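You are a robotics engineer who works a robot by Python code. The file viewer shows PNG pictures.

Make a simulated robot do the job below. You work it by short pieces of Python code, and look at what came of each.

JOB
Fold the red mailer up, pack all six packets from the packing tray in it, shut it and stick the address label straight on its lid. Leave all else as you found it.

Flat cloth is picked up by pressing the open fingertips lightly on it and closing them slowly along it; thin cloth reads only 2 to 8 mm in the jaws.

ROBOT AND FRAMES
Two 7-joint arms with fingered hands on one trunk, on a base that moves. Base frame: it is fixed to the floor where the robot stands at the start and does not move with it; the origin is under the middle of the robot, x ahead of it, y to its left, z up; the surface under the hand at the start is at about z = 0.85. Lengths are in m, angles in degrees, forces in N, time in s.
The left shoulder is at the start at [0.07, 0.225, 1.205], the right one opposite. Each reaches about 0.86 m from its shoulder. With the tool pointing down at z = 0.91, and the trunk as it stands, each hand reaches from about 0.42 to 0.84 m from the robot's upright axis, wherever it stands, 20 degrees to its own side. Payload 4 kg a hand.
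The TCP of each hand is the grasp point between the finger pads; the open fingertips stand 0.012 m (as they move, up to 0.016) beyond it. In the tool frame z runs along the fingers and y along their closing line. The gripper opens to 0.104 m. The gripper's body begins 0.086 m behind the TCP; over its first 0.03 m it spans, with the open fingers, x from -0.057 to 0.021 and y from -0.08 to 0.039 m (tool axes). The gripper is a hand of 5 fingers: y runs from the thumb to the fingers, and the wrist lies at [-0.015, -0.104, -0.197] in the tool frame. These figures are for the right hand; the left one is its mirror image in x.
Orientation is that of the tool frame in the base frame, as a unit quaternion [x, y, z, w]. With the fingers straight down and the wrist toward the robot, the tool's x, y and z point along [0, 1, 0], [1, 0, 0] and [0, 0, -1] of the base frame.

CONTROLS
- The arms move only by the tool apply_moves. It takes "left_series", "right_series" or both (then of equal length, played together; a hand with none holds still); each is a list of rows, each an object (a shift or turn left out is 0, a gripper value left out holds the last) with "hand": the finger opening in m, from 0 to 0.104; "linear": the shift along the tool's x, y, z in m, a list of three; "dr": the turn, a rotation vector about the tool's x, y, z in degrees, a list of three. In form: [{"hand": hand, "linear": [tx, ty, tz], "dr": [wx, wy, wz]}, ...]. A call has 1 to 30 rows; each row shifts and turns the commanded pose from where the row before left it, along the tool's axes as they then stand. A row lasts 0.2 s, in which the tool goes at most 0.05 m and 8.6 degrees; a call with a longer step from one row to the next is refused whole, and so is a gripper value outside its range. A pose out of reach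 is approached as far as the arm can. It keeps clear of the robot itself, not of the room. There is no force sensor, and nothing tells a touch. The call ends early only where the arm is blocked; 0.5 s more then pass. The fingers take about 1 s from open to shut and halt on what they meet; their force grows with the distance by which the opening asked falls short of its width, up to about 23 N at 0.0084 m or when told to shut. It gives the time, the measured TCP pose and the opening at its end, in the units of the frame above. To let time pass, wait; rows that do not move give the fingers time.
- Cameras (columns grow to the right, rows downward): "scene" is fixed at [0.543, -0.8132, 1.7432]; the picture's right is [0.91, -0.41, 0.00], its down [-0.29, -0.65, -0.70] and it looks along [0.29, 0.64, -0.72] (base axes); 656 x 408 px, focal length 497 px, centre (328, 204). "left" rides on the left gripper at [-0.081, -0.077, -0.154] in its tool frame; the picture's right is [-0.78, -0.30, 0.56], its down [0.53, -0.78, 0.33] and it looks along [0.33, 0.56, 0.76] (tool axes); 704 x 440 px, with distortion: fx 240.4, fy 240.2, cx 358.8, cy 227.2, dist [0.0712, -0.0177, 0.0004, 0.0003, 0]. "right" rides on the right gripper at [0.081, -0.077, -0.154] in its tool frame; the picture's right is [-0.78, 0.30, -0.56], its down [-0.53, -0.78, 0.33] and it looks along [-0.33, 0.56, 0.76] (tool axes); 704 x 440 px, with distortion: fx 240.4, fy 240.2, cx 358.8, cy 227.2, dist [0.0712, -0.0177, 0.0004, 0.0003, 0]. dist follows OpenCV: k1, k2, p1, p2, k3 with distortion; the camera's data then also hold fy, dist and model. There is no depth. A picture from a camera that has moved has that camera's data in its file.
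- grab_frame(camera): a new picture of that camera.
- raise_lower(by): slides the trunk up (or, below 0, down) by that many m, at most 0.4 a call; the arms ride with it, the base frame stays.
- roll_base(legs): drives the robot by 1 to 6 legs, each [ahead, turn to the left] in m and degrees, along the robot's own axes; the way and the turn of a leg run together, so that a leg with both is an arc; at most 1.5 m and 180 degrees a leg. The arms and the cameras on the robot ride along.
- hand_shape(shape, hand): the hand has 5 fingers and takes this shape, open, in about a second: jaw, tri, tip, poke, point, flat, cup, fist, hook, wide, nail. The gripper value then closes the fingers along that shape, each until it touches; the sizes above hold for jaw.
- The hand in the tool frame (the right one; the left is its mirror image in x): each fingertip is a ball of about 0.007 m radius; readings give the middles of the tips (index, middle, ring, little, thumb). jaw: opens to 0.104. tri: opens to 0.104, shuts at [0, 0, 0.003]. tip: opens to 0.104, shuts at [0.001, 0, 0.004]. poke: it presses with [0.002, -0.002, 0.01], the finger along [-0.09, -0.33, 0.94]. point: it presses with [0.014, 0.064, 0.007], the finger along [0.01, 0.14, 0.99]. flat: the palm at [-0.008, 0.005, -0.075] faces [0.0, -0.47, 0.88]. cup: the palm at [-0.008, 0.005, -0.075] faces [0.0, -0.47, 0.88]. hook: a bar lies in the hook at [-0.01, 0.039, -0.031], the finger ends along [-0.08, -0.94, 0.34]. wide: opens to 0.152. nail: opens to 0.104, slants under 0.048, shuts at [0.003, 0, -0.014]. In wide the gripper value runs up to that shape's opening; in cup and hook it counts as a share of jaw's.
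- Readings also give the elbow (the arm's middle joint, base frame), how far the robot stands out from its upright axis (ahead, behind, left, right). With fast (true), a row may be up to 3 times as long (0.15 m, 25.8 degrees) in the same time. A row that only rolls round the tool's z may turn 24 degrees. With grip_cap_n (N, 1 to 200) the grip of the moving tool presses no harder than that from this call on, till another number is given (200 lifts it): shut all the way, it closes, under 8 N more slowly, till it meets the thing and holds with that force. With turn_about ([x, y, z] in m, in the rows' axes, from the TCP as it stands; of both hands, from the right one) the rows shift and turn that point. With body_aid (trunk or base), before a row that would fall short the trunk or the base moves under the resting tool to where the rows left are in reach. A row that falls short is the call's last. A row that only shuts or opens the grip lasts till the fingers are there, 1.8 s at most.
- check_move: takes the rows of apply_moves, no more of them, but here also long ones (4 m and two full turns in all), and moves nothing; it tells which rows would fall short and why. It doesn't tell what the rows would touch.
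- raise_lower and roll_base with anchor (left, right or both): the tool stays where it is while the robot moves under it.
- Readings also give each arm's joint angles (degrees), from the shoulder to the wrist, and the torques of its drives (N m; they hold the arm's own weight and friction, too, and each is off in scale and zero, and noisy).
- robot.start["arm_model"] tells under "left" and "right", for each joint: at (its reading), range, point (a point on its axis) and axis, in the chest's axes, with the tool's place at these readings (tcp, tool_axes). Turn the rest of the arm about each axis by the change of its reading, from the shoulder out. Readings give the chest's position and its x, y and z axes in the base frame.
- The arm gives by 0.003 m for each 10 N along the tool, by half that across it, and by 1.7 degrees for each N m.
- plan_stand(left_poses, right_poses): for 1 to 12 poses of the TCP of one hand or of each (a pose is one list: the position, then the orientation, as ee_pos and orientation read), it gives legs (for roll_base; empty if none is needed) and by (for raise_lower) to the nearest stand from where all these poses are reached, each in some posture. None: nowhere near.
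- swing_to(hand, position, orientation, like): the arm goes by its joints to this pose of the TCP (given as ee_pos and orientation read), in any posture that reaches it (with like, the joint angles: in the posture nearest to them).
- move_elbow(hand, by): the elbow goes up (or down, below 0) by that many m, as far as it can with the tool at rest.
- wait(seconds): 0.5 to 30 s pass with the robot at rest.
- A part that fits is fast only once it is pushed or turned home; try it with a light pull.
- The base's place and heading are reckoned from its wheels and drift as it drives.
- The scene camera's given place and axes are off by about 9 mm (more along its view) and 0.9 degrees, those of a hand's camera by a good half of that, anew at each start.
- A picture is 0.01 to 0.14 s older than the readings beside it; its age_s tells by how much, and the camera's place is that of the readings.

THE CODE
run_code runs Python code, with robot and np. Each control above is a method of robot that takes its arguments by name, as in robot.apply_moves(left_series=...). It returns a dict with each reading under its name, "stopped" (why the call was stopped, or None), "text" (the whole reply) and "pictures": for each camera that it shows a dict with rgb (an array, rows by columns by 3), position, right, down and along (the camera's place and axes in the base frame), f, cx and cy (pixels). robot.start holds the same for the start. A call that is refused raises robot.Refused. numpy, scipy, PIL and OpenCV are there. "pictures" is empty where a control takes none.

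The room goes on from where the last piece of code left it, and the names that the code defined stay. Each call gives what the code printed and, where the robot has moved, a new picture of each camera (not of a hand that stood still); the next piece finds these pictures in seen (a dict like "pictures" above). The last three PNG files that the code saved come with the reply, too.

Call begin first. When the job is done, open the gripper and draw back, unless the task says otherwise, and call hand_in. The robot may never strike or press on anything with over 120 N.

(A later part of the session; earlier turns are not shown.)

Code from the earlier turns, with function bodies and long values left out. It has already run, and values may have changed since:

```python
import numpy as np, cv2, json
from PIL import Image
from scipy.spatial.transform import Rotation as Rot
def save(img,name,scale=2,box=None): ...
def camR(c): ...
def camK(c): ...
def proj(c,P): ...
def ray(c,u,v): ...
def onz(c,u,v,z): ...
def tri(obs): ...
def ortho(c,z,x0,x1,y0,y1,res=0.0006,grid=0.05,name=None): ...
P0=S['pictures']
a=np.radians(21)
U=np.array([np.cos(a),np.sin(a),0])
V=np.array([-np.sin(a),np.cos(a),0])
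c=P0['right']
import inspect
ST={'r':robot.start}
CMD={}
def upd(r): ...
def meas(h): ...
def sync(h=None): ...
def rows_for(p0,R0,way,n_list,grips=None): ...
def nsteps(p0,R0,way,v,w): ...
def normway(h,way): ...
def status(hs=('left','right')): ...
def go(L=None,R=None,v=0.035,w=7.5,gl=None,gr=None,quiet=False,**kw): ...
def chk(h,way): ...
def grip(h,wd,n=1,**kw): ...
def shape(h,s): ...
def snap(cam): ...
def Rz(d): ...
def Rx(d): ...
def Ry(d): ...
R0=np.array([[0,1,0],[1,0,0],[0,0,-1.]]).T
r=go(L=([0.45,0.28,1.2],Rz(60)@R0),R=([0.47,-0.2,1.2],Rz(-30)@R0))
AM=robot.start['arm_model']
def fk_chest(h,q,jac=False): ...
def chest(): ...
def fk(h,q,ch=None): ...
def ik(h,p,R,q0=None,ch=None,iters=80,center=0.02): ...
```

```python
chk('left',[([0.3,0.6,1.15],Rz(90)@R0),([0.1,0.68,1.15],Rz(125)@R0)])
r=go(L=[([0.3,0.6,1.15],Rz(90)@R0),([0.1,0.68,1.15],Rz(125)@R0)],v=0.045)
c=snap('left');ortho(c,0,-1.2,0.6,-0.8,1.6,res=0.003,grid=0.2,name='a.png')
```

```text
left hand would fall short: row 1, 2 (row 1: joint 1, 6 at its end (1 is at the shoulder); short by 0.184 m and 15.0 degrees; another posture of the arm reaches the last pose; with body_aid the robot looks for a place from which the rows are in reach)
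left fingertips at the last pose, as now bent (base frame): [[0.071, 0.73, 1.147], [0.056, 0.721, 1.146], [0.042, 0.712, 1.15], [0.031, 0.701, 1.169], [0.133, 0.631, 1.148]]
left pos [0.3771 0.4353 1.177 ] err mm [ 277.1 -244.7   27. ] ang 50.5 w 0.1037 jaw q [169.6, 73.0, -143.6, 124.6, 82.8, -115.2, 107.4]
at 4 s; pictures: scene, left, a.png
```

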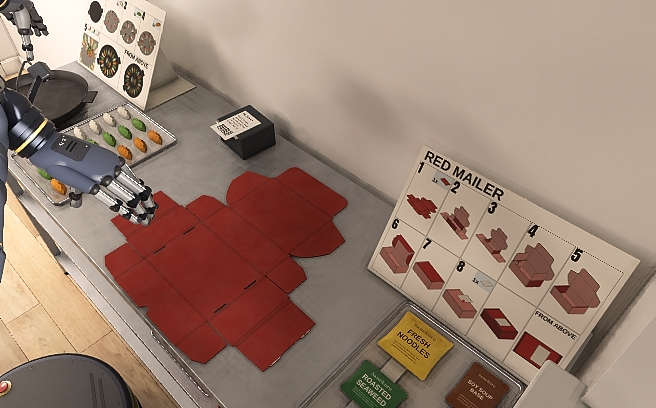

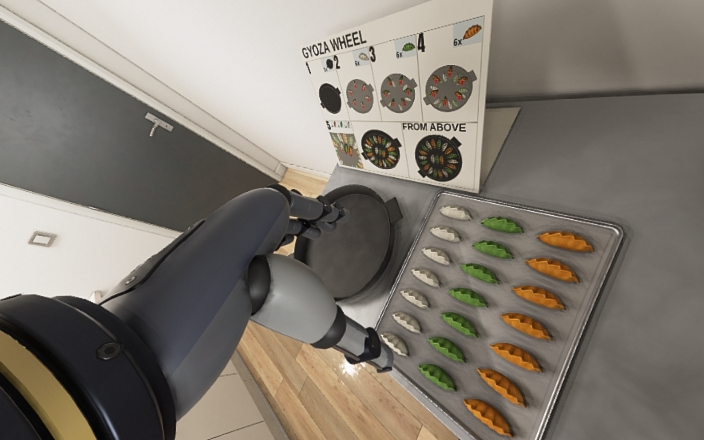

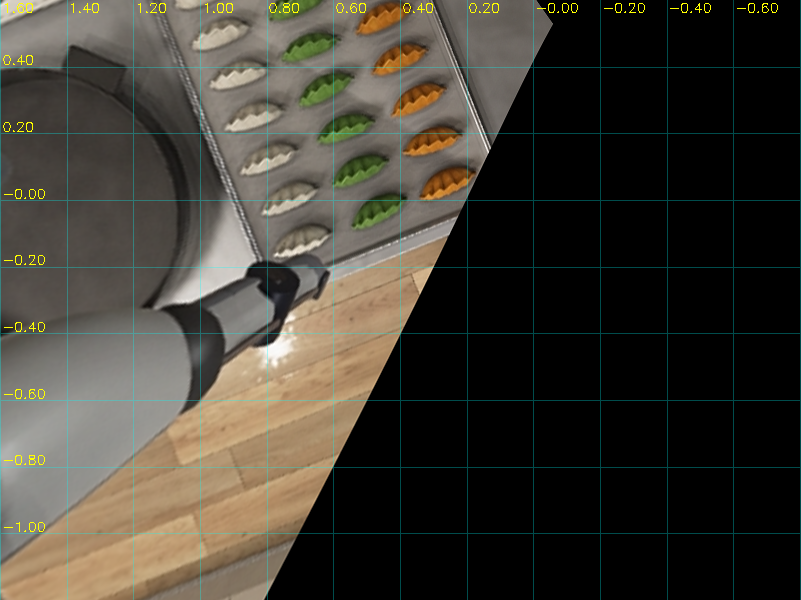

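```python
print(r['text'][-900:])
sync()
def go(L=None,R=None,v=0.035,w=7.5,gl=None,gr=None,quiet=False,check=True,**kw):
    W={'left':normway('left',L),'right':normway('right',R)};G={'left':gl,'right':gr}
    W={k:x for k,x in W.items() if x is not None}
    ns=None
    for h,way in W.items():
        n=nsteps(*CMD[h],way,v,w); ns=n if ns is None else [max(a,b) for a,b in zip(ns,n)]
    if check:
        t=robot.check_move(**{h+'_series':rows_for(*CMD[h],W[h],[1]*len(ns)) for h in W}) if len(ns)<=30 else None
        if t is not None and 'would fall short' in t['text']:
            raise RuntimeError('CHECK: '+t['text'])
    rows={}
    for h,way in W.items():
        g=G[h]
        if g is not None and not isinstance(g,(list,tuple)): g=[g]*len(way)
        rows[h]=rows_for(*CMD[h],way,ns,g)
    N=sum(ns);r=None
    for i in range(0,N,30):
        r=upd(robot.apply_moves(**{h+'_series':rows[h][i:i+30] for h in rows},**kw))
        if r['stopped'] or 'short' in r['text']:
            print(r['text']); sync(); status(W.keys()); raise RuntimeError('stopped: %s'%r['stopped'])
    for h in W: CMD[h]=W[h][-1]
    if not quiet: status(W.keys())
    return r
r=go(L=([0.46,0.22,1.12],Rz(10)@R0),R=([0.42,-0.3,1.12],Rz(-50)@Ry(15)@R0))
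c=snap('right');ortho(c,0,-1.2,0.6,-1.4,1.0,res=0.003,grid=0.2,name='a.png')
```

```text
ch, approached as far as the arm can: row 4 (row 4: joint 1, 6 at its end (1 is at the shoulder); short by 0.006 m and 0.0 degrees)
right_ee_pos: [0.4702, -0.2018, 1.1993]
right_orientation: [0.867, 0.498, 0.001, 0.0]
right_gripper_width: 0.1037
right_shape: jaw
right_fingertips: [[0.0062, 0.0575, 0.0037], [-0.0112, 0.0593, 0.0035], [-0.0277, 0.059, 0.0001], [-0.0434, 0.0565, -0.0186], [0.0007, -0.0591, 0.0026]]
right_joint angles: [109.7, 45.3, -75.0, 118.5, -101.9, 115.7, -85.4]
right_joint torques: [13.38, -2.68, 5.37, -3.47, -0.75, -0.1, -0.14]
right_elbow: [0.2994, -0.4451, 1.2913]
left joints allow a turn about the tool's z of: [200.0, 0.0]
trunk travel left (down, up): [-0.7, 0.24]
robot x, y, heading: [-0.0007, 0.0006, 0.1]
stands out: [0.534, 0.27, 0.613, 0.517]
chest position: [0.001, -0.0009, 1.2046]
chest axes: [[1.0, 0.0, -0.0003], [0.0, 1.0, 0.0003], [0.0003, -0.0003, 1.0]]
left pos [0.4604 0.2192 1.1188] err mm [ 0.4 -0.8 -1.2] ang 0.4 w 0.1037 jaw q [137.0, 56.6, -119.3, 130.3, 79.2, -76.4, 82.4]
right pos [ 0.4196 -0.3007  1.1194] err mm [-0.4 -0.7 -0.6] ang 0.2 w 0.1037 jaw q [119.9, 66.8, -97.6, 124.0, -90.8, 105.7, -76.7]
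at 6 s; pictures: scene, right, left, a.png
```

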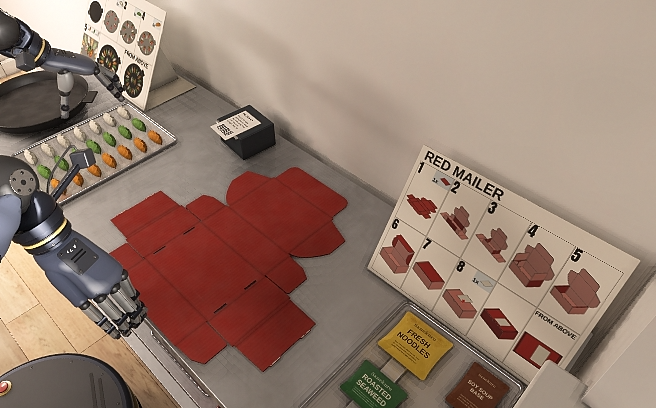

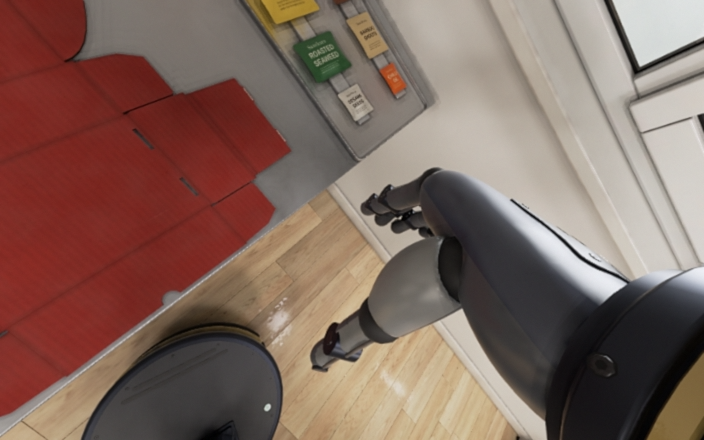

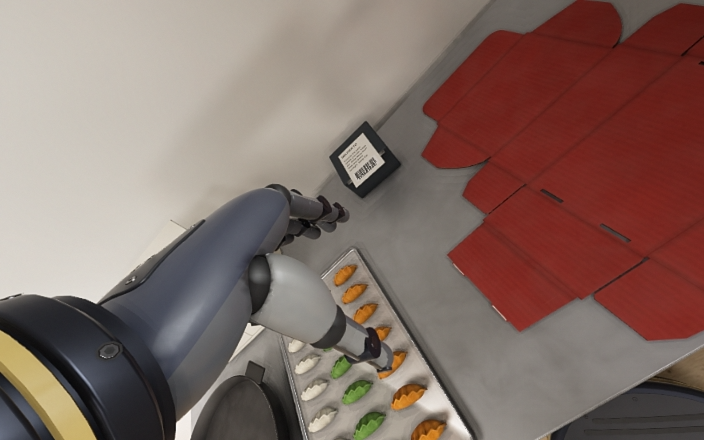

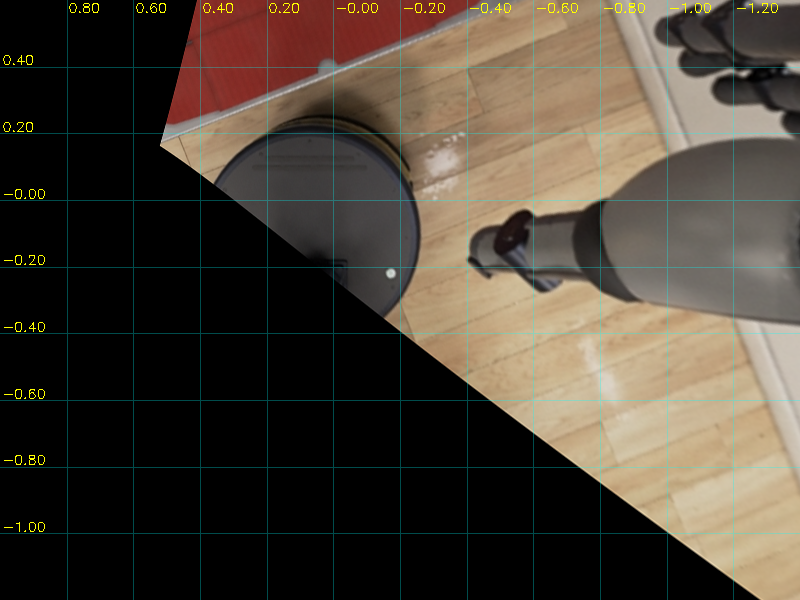

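```python
go(L=([0.47,0.2,1.12],R0),R=([0.47,-0.2,1.12],R0))
r=upd(robot.roll_base(legs=[[0,71],[-0.37,0],[0,-50.3],[0.13,0]]));print(r['text']);sync()
```

```text
left pos [0.4705 0.1995 1.1197] err mm [ 0.5 -0.5 -0.3] ang 0.4 w 0.1037 jaw q [135.0, 55.3, -118.5, 128.1, 79.9, -70.1, 73.6]
right pos [ 0.4704 -0.1992  1.1207] err mm [0.4 0.8 0.7] ang 0.3 w 0.1037 jaw q [115.9, 58.8, -95.9, 128.3, -104.0, 81.6, -109.5]
time_s: 18.2
left_ee_pos: [0.3748, 0.0536, 1.1194]
left_orientation: [0.559, 0.829, 0.001, 0.001]
left_gripper_width: 0.1037
left_shape: jaw
left_fingertips: [[-0.0061, 0.0575, 0.002], [0.0117, 0.0594, 0.0042], [0.028, 0.0594, -0.0002], [0.0427, 0.0574, -0.0198], [0.0002, -0.0597, 0.0021]]
left_joint angles: [134.7, 55.4, -118.3, 128.1, 79.7, -70.2, 73.7]
left_joint torques: [7.56, -4.61, 3.72, -2.64, -1.04, 0.19, 0.03]
left_elbow: [0.0354, 0.2306, 1.3411]
right_ee_pos: [0.5207, -0.3157, 1.1201]
right_orientation: [0.559, 0.829, -0.002, 0.0]
right_gripper_width: 0.1035
right_shape: jaw
right_fingertips: [[0.0062, 0.0575, 0.0037], [-0.0112, 0.0593, 0.0035], [-0.0277, 0.059, 0.0001], [-0.0434, 0.0565, -0.0186], [0.0007, -0.0591, 0.0026]]
right_joint angles: [115.7, 58.8, -95.7, 128.2, -104.1, 81.7, -109.5]
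right_joint torques: [10.96, -4.08, 6.18, -3.74, -0.81, -0.38, -0.04]
right_elbow: [0.4184, -0.6747, 1.2839]
trunk travel left (down, up): [-0.702, 0.238]
robot x, y, heading: [0.0086, -0.302, 21.8]
stands out: [0.547, 0.27, 0.559, 0.562]
chest position: [0.0086, -0.3051, 1.2072]
chest axes: [[0.9285, 0.3714, 0.0006], [-0.3714, 0.9285, 0.0001], [-0.0005, -0.0003, 1.0]]
at 18 s; pictures: scene, right, left
```

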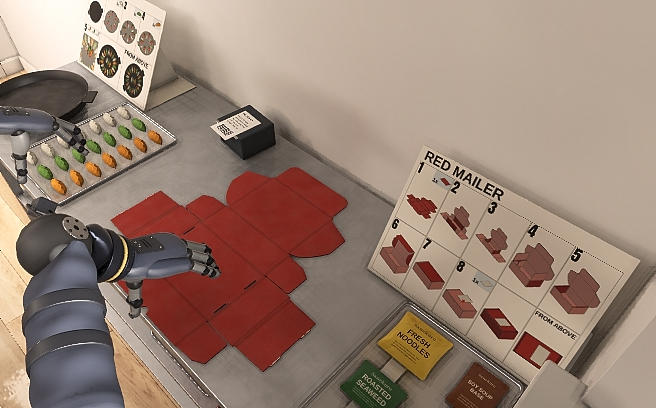

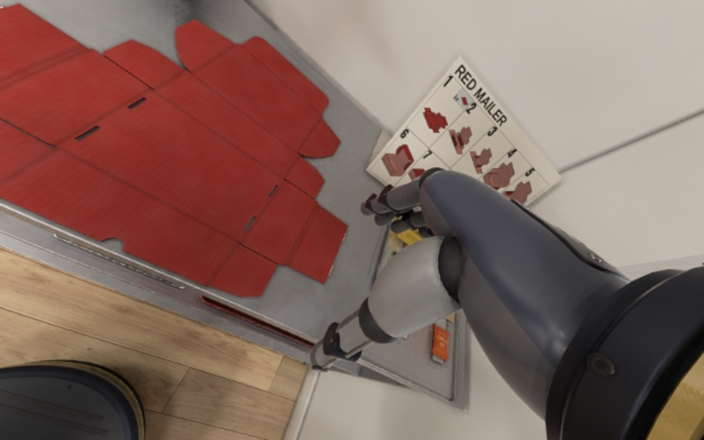

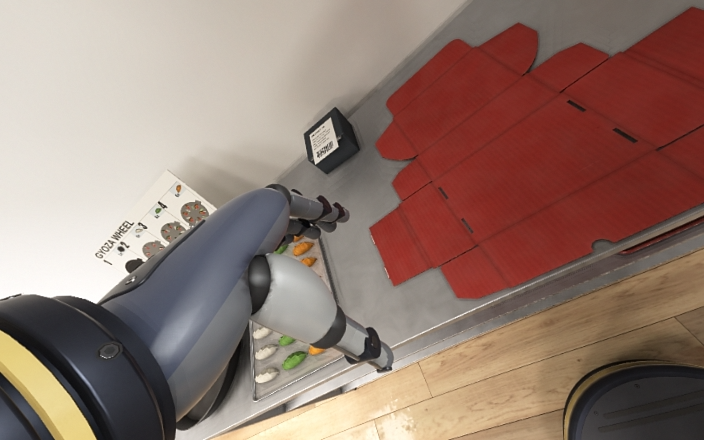

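```python
WF={'o':np.array([0.575,-0.083,0.]),'R':Rz(21)}
def toW(p): return (np.asarray(p,float)-WF['o'])@WF['R']
def toB(p): return WF['R']@np.asarray(p,float)+WF['o']
def meas(h,r=None):
    r=r or ST['r'];return toW(r[h+'_ee_pos']),WF['R'].T@Rot.from_quat(r[h+'_orientation']).as_matrix()
def chest():
    r=ST['r'];return toW(r['chest position']),WF['R'].T@np.array(r['chest axes']).T
CAL={'left':np.zeros(6),'right':np.zeros(6),'scene':np.zeros(6)}
def camW(c,name,cal=None):
    cal=CAL[name] if cal is None else cal
    d=dict(c);R=camR(c).T;R=Rot.from_matrix(R).as_matrix();p=np.array(c['position'],float)
    p=p+R@cal[:3];R=R@Rot.from_rotvec(cal[3:6]).as_matrix()
    R=WF['R'].T@R;d['position']=toW(p);d['right'],d['down'],d['along']=R[:,0],R[:,1],R[:,2];d['name']=name;d['raw']=c
    return d
def snap(cam):
    r=robot.grab_frame(camera=cam);upd(r);return camW(r['pictures'][cam],cam)
def swing(h,p,R,like=None):
    kw={} if like is None else {'like':[float(x) for x in like]}
    r=upd(robot.swing_to(hand=h,position=[float(x) for x in toB(p)],orientation=[float(x) for x in Rot.from_matrix(WF['R']@R).as_quat()],**kw))
    if r['stopped']: print(r['text']);sync(h)
    else: CMD[h]=(np.array(p,float),R)
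    status([h]);return r
sync();status();print(chest())
def mir(p,R):
    M=np.diag([1,-1,1.]);return M@np.asarray(p,float),M@R@np.diag([-1,1,1.])
VIEWS=[]
def take():
    for h in ['left','right']: VIEWS.append((h,snap(h)['raw']))
take()
poses=[([-0.05,-0.16,1.05],Rz(10)@R0),([0.03,-0.2,1.0],Rz(40)@R0),([0.02,-0.22,1.1],Rz(60)@Ry(10)@R0),([-0.02,-0.17,1.0],Rz(20)@Rx(15)@Ry(15)@R0),([0.05,-0.17,1.1],Rz(0)@Rx(20)@Ry(-10)@R0),([-0.08,-0.2,0.98],Rz(30)@Ry(-25)@R0),([-0.03,-0.2,1.1],Rz(-15)@Rx(20)@Ry(10)@R0)]
for p,R in poses:
    try:
        go(L=mir(p,R),R=(p,R));take()
    except RuntimeError as e: print(e)
def sheet(ims,name,cols=2,scale=1):
    h=max(i.shape[0] for i in ims);w=max(i.shape[1] for i in ims);rows=-(-len(ims)//cols)
    o=np.zeros((rows*h,cols*w,3),np.uint8)
    for k,i in enumerate(ims): o[(k//cols)*h:(k//cols)*h+i.shape[0],(k%cols)*w:(k%cols)*w+i.shape[1]]=i
    save(o,name,scale)
sheet([c['rgb'] for h,c in VIEWS],'a.png',4,0.7)
```

```text
left pos [-0.1379  0.1993  1.1194] err mm [0. 0. 0.] ang 0.0 w 0.1037 jaw q [134.7, 55.4, -118.3, 128.1, 79.7, -70.2, 73.7]
right pos [-0.1341 -0.1978  1.1201] err mm [0. 0. 0.] ang 0.0 w 0.1035 jaw q [115.7, 58.8, -95.7, 128.2, -104.1, 81.7, -109.5]
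(array([-0.6084, -0.0044,  1.2072]), array([[ 0.9999, -0.014 , -0.0006],
       [ 0.014 ,  0.9999, -0.0001],
       [ 0.0006,  0.0001,  1.    ]]))
left pos [-0.0527  0.1605  1.0483] err mm [-2.7  0.5 -1.7] ang 0.4 w 0.1037 jaw q [119.7, 44.2, -120.0, 111.8, 72.9, -54.1, 64.5]
right pos [-0.05   -0.1595  1.0487] err mm [ 0.   0.5 -1.3] ang 0.2 w 0.1035 jaw q [103.7, 49.0, -99.5, 113.0, -113.3, 67.1, -119.0]
CHECK: right hand would fall short: row 1 (row 1: joint 7 at its end (1 is at the shoulder); short by 0.013 m and 4.0 degrees; another posture of the arm reaches the last pose; with body_aid the robot looks for a place from which the rows are in reach)
left fingertips at the last pose, as now bent (base frame): [[0.583, 0.091, 0.996], [0.59, 0.107, 0.995], [0.596, 0.122, 0.999], [0.598, 0.138, 1.018], [0.475, 0.135, 0.997]]
right fingertips at the last pose, as now bent (base frame): [[0.697, -0.205, 0.997], [0.712, -0.212, 0.996], [0.727, -0.221, 1.0], [0.739, -0.23, 1.019], [0.646, -0.31, 0.998]]
CHECK: right hand would fall short: row 1 (row 1: joint 7 at its end (1 is at the shoulder); short by 0.045 m and 22.0 degrees; another posture of the arm reaches the last pose; with body_aid the robot looks for a place from which the rows are in reach)
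left fingertips at the last pose, as now bent (base frame): [[0.554, 0.09, 1.086], [0.566, 0.103, 1.085], [0.578, 0.115, 1.088], [0.588, 0.127, 1.108], [0.469, 0.167, 1.107]]
right fingertips at the last pose, as now bent (base frame): [[0.675, -0.224, 1.087], [0.692, -0.226, 1.086], [0.709, -0.228, 1.09], [0.724, -0.229, 1.109], [0.663, -0.339, 1.109]]
left pos [-0.0185  0.1717  0.9983] err mm [ 1.5  1.7 -1.7] ang 0.1 w 0.1037 jaw q [103.8, 42.2, -111.9, 85.0, 109.1, -53.0, 18.6]
right pos [-0.019  -0.1703  0.9989] err mm [ 1.  -0.3 -1.1] ang 0.3 w 0.1035 jaw q [94.1, 45.5, -96.5, 87.0, -81.7, 60.7, -156.3]
left pos [0.0507 0.1717 1.0994] err mm [ 0.7  1.7 -0.6] ang 0.6 w 0.1037 jaw q [116.6, 45.2, -118.1, 96.2, 74.7, -38.0, 71.3]
right pos [ 0.0491 -0.1687  1.0998] err mm [-0.9  1.3 -0.2] ang 0.1 w 0.1035 jaw q [100.5, 50.0, -95.2, 98.4, -113.9, 50.6, -111.4]
left pos [-0.0797  0.2007  0.9784] err mm [ 0.3  0.7 -1.6] ang 0.3 w 0.1037 jaw q [99.8, 70.1, -120.0, 124.3, 17.5, -23.8, 73.2]
right pos [-0.0801 -0.1994  0.9808] err mm [-0.1  0.6  0.8] ang 0.4 w 0.1035 jaw q [84.5, 73.1, -102.3, 125.8, -155.4, 27.6, -117.7]
left pos [-0.0321  0.2007  1.0993] err mm [-2.1  0.7 -0.7] ang 0.3 w 0.1037 jaw q [120.4, 52.0, -116.0, 102.8, 90.9, -55.9, 70.7]
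right pos [-0.03   -0.1992  1.1003] err mm [0.  0.8 0.3] ang 0.4 w 0.1035 jaw q [104.6, 55.7, -94.3, 104.4, -97.7, 67.4, -107.6]
at 28 s; pictures: scene, right, left, a.png
```

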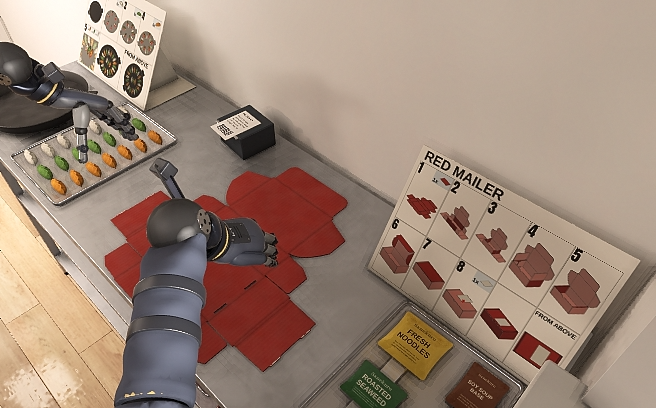

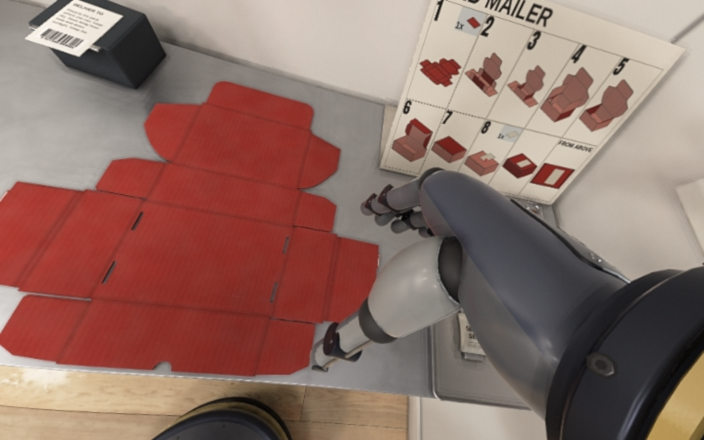

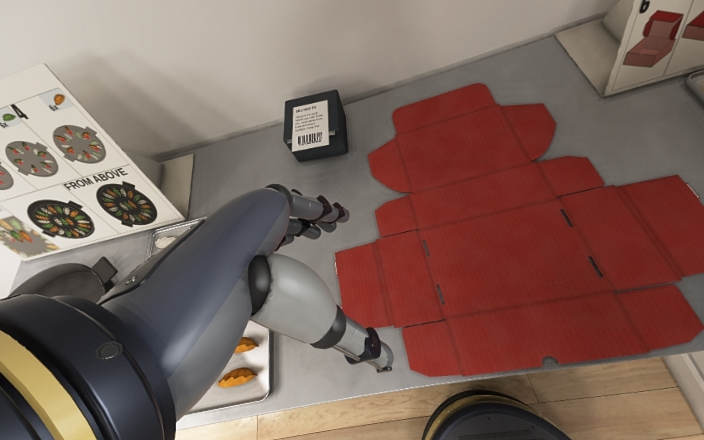

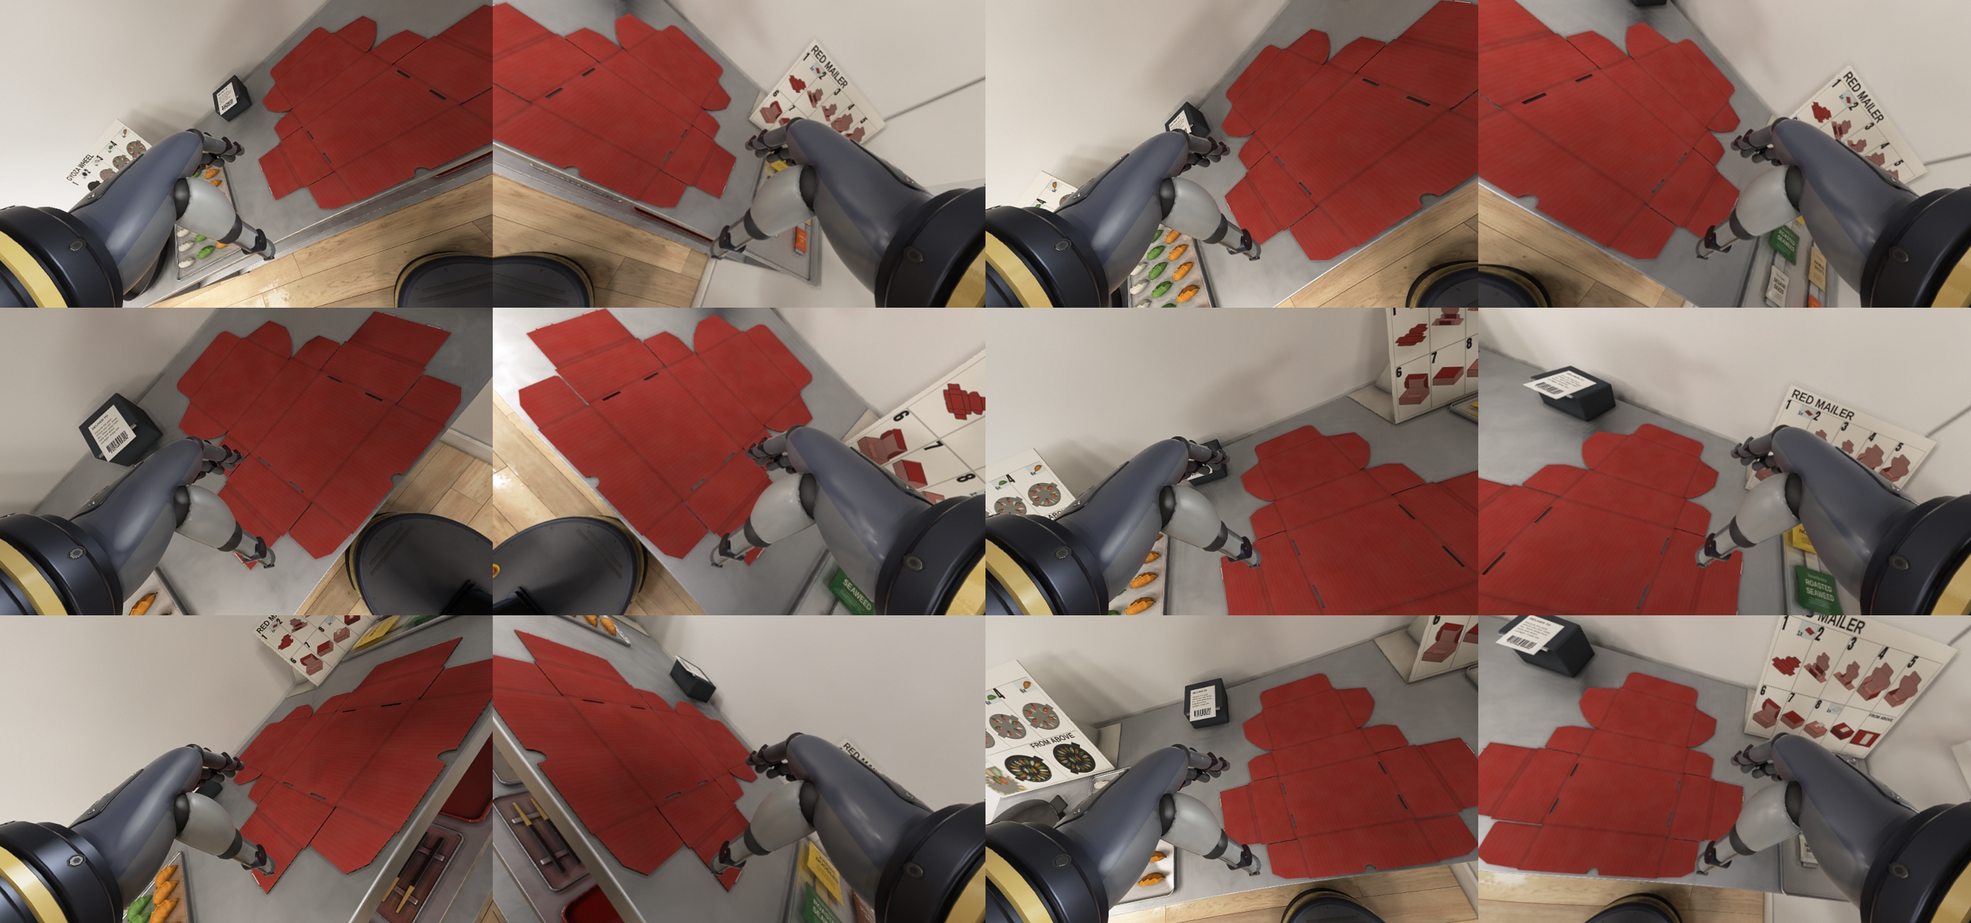

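```python
ortho(camW(VIEWS[4][1],'left'),0.853,-0.2,0.4,-0.35,0.35,res=0.0005,name='a.png')
ortho(camW(VIEWS[5][1],'right'),0.853,-0.2,0.4,-0.35,0.35,res=0.0005,name='b.png')
save(VIEWS[9][1]['rgb'],'c.png',2.5)
```

```text
at 28 s; pictures: a.png, b.png, c.png
```

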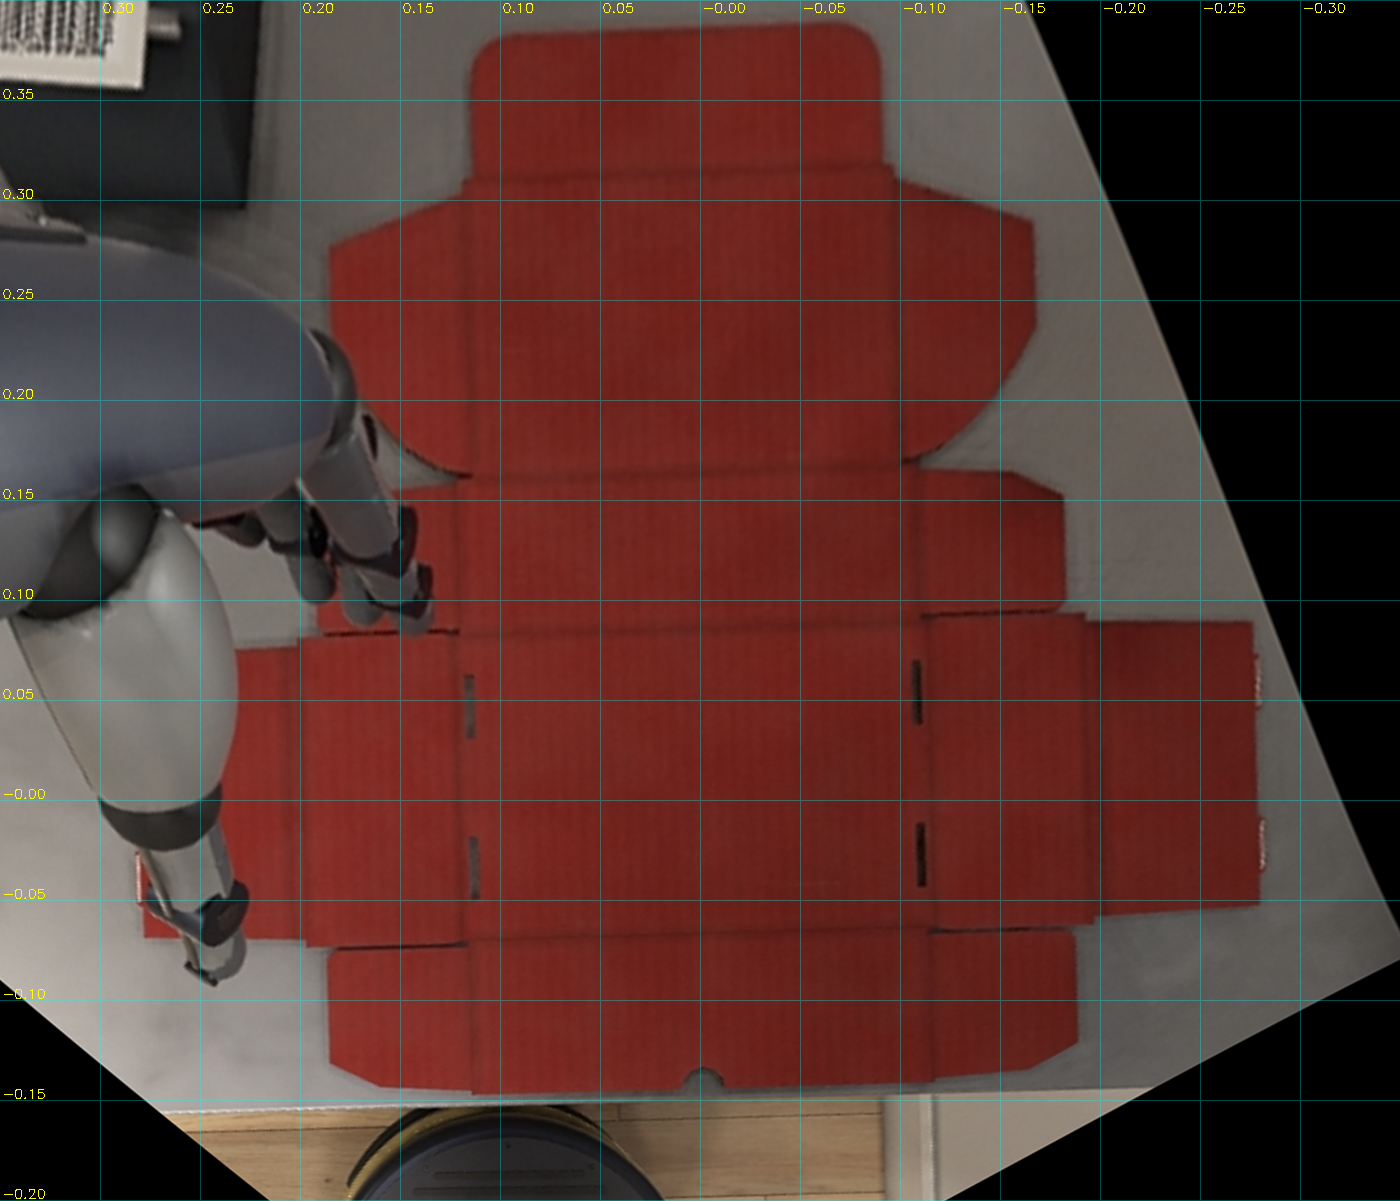

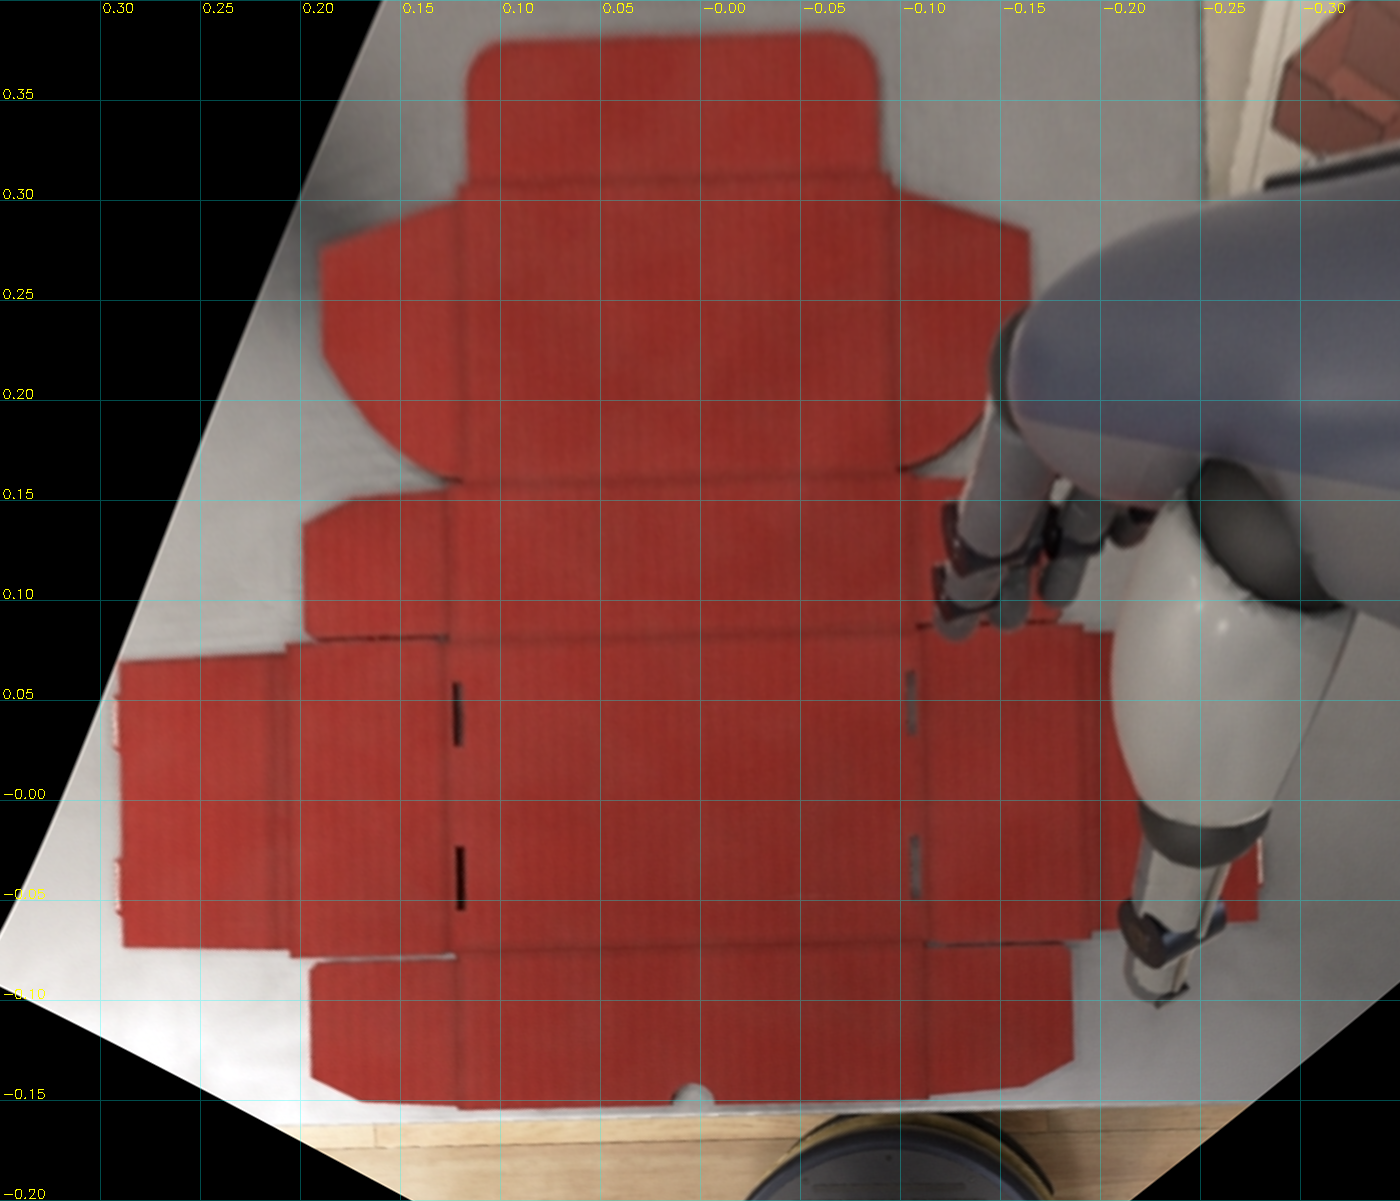

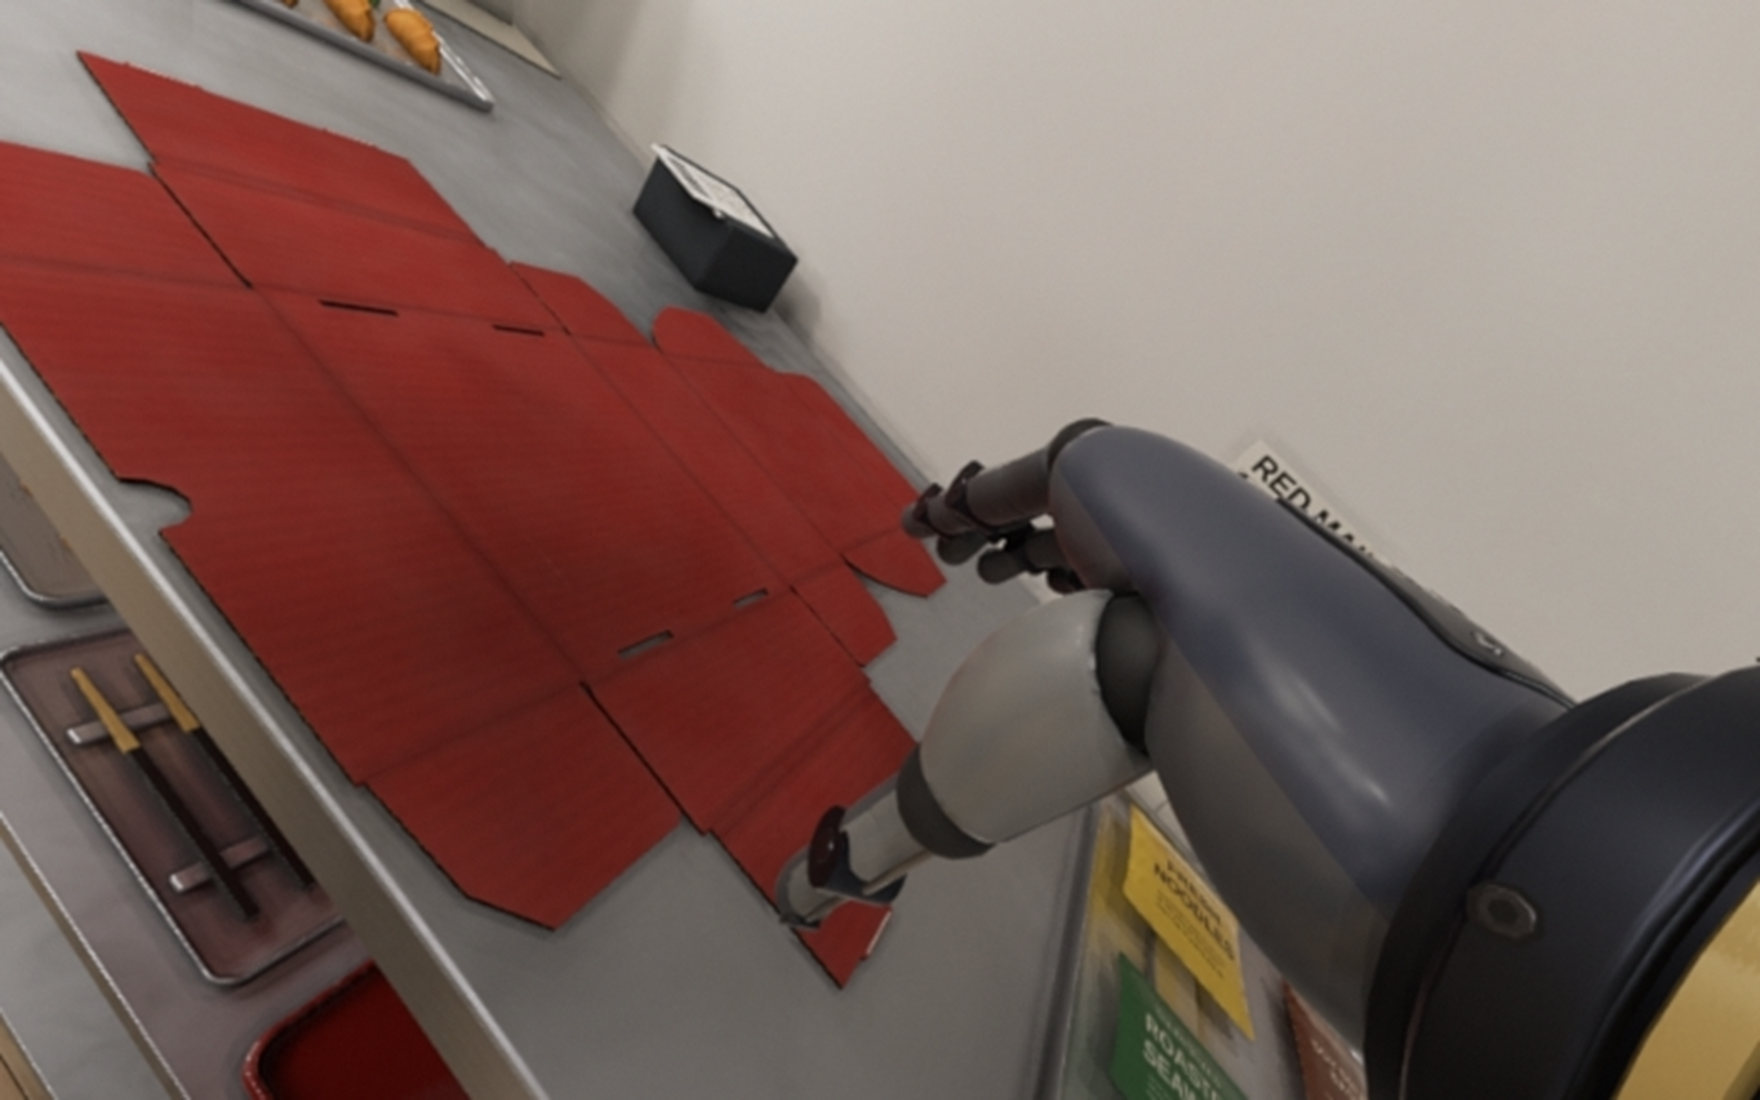

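```python
from scipy.optimize import least_squares
def redness(c):
    f=c['rgb'].astype(np.float32);return (f[...,0]-0.5*(f[...,1]+f[...,2]))/(f.mean(-1)+40)
def patch(c,P,half,res=0.0005,img=None):
    n=int(half/res);g=np.arange(-n,n+1)*res
    X,Y=np.meshgrid(P[0]-g,P[1]-g,indexing='ij')
    uv=proj(c,np.stack([X,Y,np.full_like(X,P[2])],-1))
    H,Wd=c['rgb'].shape[:2]
    ok=np.isfinite(uv).all() and uv[...,0].min()>0 and uv[...,1].min()>0 and uv[...,0].max()<Wd-1 and uv[...,1].max()<H-1
    uv=np.nan_to_num(uv).astype(np.float32)
    return cv2.remap(redness(c) if img is None else img,uv[...,0],uv[...,1],cv2.INTER_LINEAR),ok
fl=[(4,480,45),(4,870,35),(4,329,247),(4,1033,222),(4,1064,496),(4,1253,622),(4,1260,905),(4,1077,1043),(4,330,1062),(4,703,1075),(4,469,707),(4,474,868),(4,917,692),(4,921,855),(4,900,180),(4,465,195),(4,1075,615),(4,1085,925),(4,320,945),(5,120,662),(5,124,945),(5,303,525),(5,300,645)]
VW=VIEWS+[('scene',P0['scene']),('scene',seen['scene'])]
VW=VIEWS+[('scene',P0['scene'])]
FP=[];TP=[]
for k,cx_,cy_ in fl:
    P=np.array([0.4-cy_*0.0005,0.35-cx_*0.0005,0.853]);FP.append(P);TP.append(patch(camW(VW[k][1],VW[k][0]),P,0.02)[0])
FP=np.array(FP)
def match(c,P,T,srch):
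    I,ok=patch(c,P,0.02+srch)
    if not patch(c,P,0.02)[1]: return None
    m=cv2.matchTemplate(I,T,cv2.TM_CCOEFF_NORMED);_,mx,_,(j,i)=cv2.minMaxLoc(m)
    if mx<0.8 or i in(0,m.shape[0]-1) or j in (0,m.shape[1]-1): return None
    di=0.5*(m[i-1,j]-m[i+1,j])/(m[i-1,j]-2*m[i,j]+m[i+1,j]);dj=0.5*(m[i,j-1]-m[i,j+1])/(m[i,j-1]-2*m[i,j]+m[i,j+1])
    n=(m.shape[0]-1)/2
    return proj(c,P+np.array([-(i+di-n)*0.0005,-(j+dj-n)*0.0005,0])),mx
for it,srch in enumerate([0.02,0.006,0.004]):
    OB=[]
    for vi,(h,raw) in enumerate(VW):
        c=camW(raw,h)
        for fi,P in enumerate(FP):
            m=match(c,P,TP[fi],srch)
            if m is not None and m[1]>(0.9 if not 10<=fi<=13 else 0.8): OB.append((vi,fi,m[0]))
    def unpack(x): return {'left':x[0:6],'right':x[6:12],'scene':x[12:18]},np.c_[x[19:].reshape(-1,2),np.full(len(FP),x[18])]
    def resid(x):
        cal,F=unpack(x);o=[]
        for vi,(h,raw) in enumerate(VW):
            ob=[b for b in OB if b[0]==vi]
            if ob: o.append((proj(camW(raw,h,cal[h]),F[[b[1] for b in ob]])-np.array([b[2] for b in ob])).ravel())
        pr=np.r_[[0.004]*3,[0.008]*3]
        o+= [0.4*cal['left']/pr,0.4*cal['right']/pr,0.4*cal['scene']/pr/4]
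        return np.concatenate(o)
    x0=np.r_[CAL['left'],CAL['right'],CAL['scene'],FP[0,2],FP[:,:2].ravel()]
    s=least_squares(resid,x0,loss='soft_l1',f_scale=0.6,x_scale=0.001)
    cal,FP=unpack(s.x);CAL.update(cal);rr=resid(s.x)[:-18]
    print(len(OB),'rms',np.sqrt((rr**2).mean()),np.median(np.abs(rr)),'z',FP[0,2])
print(CAL)
k=0
for vi in range(len(VW)):
    n=len([b for b in OB if b[0]==vi]);e=rr[k:k+2*n].reshape(-1,2);k+=2*n;print(vi,n,e.mean(0),e.std(0))
cov=np.linalg.inv(s.jac.T@s.jac)*0.4**2;print(np.sqrt(np.diag(cov))[:21])
print(FP)
```

```text
218 rms 0.6093378843413481 0.28752598449298716 z 0.8514353739375498
227 rms 0.5042806435948336 0.2553349238562106 z 0.8513049150686962
226 rms 0.5040919709944246 0.2545293057286955 z 0.8513001517964331
{'left': array([ 0.005 , -0.0008, -0.0016, -0.0062, -0.003 , -0.0013]), 'right': array([ 0.0018,  0.0057,  0.0063,  0.0088,  0.0038, -0.0075]), 'scene': array([ 0.0138, -0.013 ,  0.013 , -0.0021, -0.0043, -0.0106])}
0 19 [ 0.268  -0.2279] [0.1299 0.1835]
1 19 [-0.0427  0.2547] [0.173  0.1618]
2 18 [-0.1096 -0.4482] [0.1331 0.2325]
3 18 [-1.1444  0.6475] [0.572  0.1925]
4 19 [0.2395 0.3069] [0.2901 0.3172]
5 18 [-0.0062 -0.3266] [0.3792 0.3725]
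6 12 [-0.1287  1.2537] [0.16   0.4528]
7 12 [-0.0034 -0.5243] [0.1949 0.1926]
8 18 [-0.3159  0.2426] [0.2735 0.2573]
9 15 [ 0.4127 -0.2124] [0.3456 0.3464]
10 19 [-0.0373 -0.2921] [0.1048 0.1216]
11 18 [ 0.5559 -0.0181] [0.5035 0.2906]
12 21 [-0.0009 -0.0021] [0.1454 0.1597]
[0.0004 0.0005 0.0004 0.0008 0.0008 0.0006 0.0004 0.0005 0.0004 0.0008 0.0009 0.0006 0.0025 0.0031 0.0017 0.0025 0.0022 0.0014 0.0002 0.0006 0.0004]
[[ 0.3744  0.11    0.8513]
 [ 0.3787 -0.0848  0.8513]
 [ 0.2742  0.1855  0.8513]
 [ 0.2851 -0.1664  0.8513]
 [ 0.1486 -0.1827  0.8513]
 [ 0.0854 -0.277   0.8513]
 [-0.056  -0.2816  0.8513]
 [-0.1253 -0.1906  0.8513]
 [-0.1364  0.1833  0.8513]
 [-0.1422 -0.0041  0.8513]
 [ 0.0426  0.1139  0.8513]
 [-0.0387  0.1112  0.8513]
 [ 0.0499 -0.1103  0.8513]
 [-0.0317 -0.1124  0.8513]
 [ 0.3064 -0.1004  0.8513]
 [ 0.2996  0.117   0.8513]
 [ 0.0891 -0.1886  0.8513]
 [-0.0663 -0.1945  0.8513]
 [-0.0777  0.1885  0.8513]
 [ 0.0677  0.2815  0.8513]
 [-0.0735  0.2772  0.8513]
 [ 0.1367  0.1919  0.8513]
 [ 0.0766  0.1931  0.8513]]
at 28 s; pictures: none, as the robot has not moved
```

```python
cen=FP[10:14].mean(0);cen[2]=0
WF['o']=toB(cen);WF['R']=Rz(22.8);sync()
ims=[ortho(camW(raw,h),0.8513,-0.18,0.40,-0.31,0.31,res=0.0004,grid=0).astype(np.float32) for h,raw in VW[:12]]
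st=np.stack(ims);valid=st.sum(-1,keepdims=True)>10
st=np.where(valid,st,np.nan)
import warnings;warnings.simplefilter('ignore')
med=np.nan_to_num(np.nanmedian(st,0)).astype(np.uint8)
im=med.copy()
for x in np.arange(-0.15,0.4,0.05):
    r_=int(round((0.4-x)/0.0004));cv2.line(im,(0,r_),(25,r_),(0,255,255),1);cv2.putText(im,'%.2f'%x,(28,r_+4),0,0.45,(255,255,0),1)
Image.fromarray(im).save('a.png')
g=med[...,0].astype(float)
from scipy.signal import find_peaks
from scipy.ndimage import gaussian_filter1d as gf
def prof_x(y0,y1):
    p=g[:,int((0.31-y1)/0.0004):int((0.31-y0)/0.0004)].mean(1);d=gf(p,20)-gf(p,2);return np.round(0.4-find_peaks(d,height=1.5)[0]*0.0004,4)
def prof_y(x0,x1):
    p=g[int((0.4-x1)/0.0004):int((0.4-x0)/0.0004)].mean(0);d=gf(p,20)-gf(p,2);return np.round(0.31-find_peaks(d,height=1.5)[0]*0.0004,4)
print(prof_x(0.03,0.08),prof_x(-0.08,-0.03))
for x0,x1 in [(-0.14,-0.09),(-0.02,0.02),(0.09,0.14),(0.19,0.27)]: print(x0,prof_y(x0,x1))
print(WF,chest())
```

```text
[ 0.3908  0.3728  0.3044  0.1536  0.0764 -0.0772 -0.156  -0.1732 -0.1756] [ 0.3736  0.3052  0.1548  0.0768 -0.0768 -0.156  -0.1684]
-0.14 [ 0.272   0.2708  0.1904  0.1872  0.1604  0.1152  0.0292 -0.0636 -0.0864 -0.1148 -0.1532 -0.1872 -0.1912]
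-0.02 [ 0.2816  0.2784  0.2452  0.2036  0.1968  0.1192  0.0568  0.0416 -0.0196 -0.0656 -0.0736 -0.1176 -0.1952 -0.202  -0.2796 -0.2824]
0.09 [ 0.2744  0.1924  0.186   0.1164 -0.1136 -0.1864]
0.19 [ 0.2768  0.1856  0.18    0.1076 -0.106  -0.1744 -0.2628 -0.2708]
{'o': array([ 0.5799, -0.0805,  0.    ]), 'R': array([[ 0.9219, -0.3875,  0.    ],
       [ 0.3875,  0.9219,  0.    ],
       [ 0.    ,  0.    ,  1.    ]])} (array([-0.6116,  0.014 ,  1.2126]), array([[ 0.9999,  0.0174,  0.0001],
       [-0.0174,  0.9999,  0.0001],
       [-0.0001,  0.    ,  1.    ]]))
at 28 s; pictures: a.png
```

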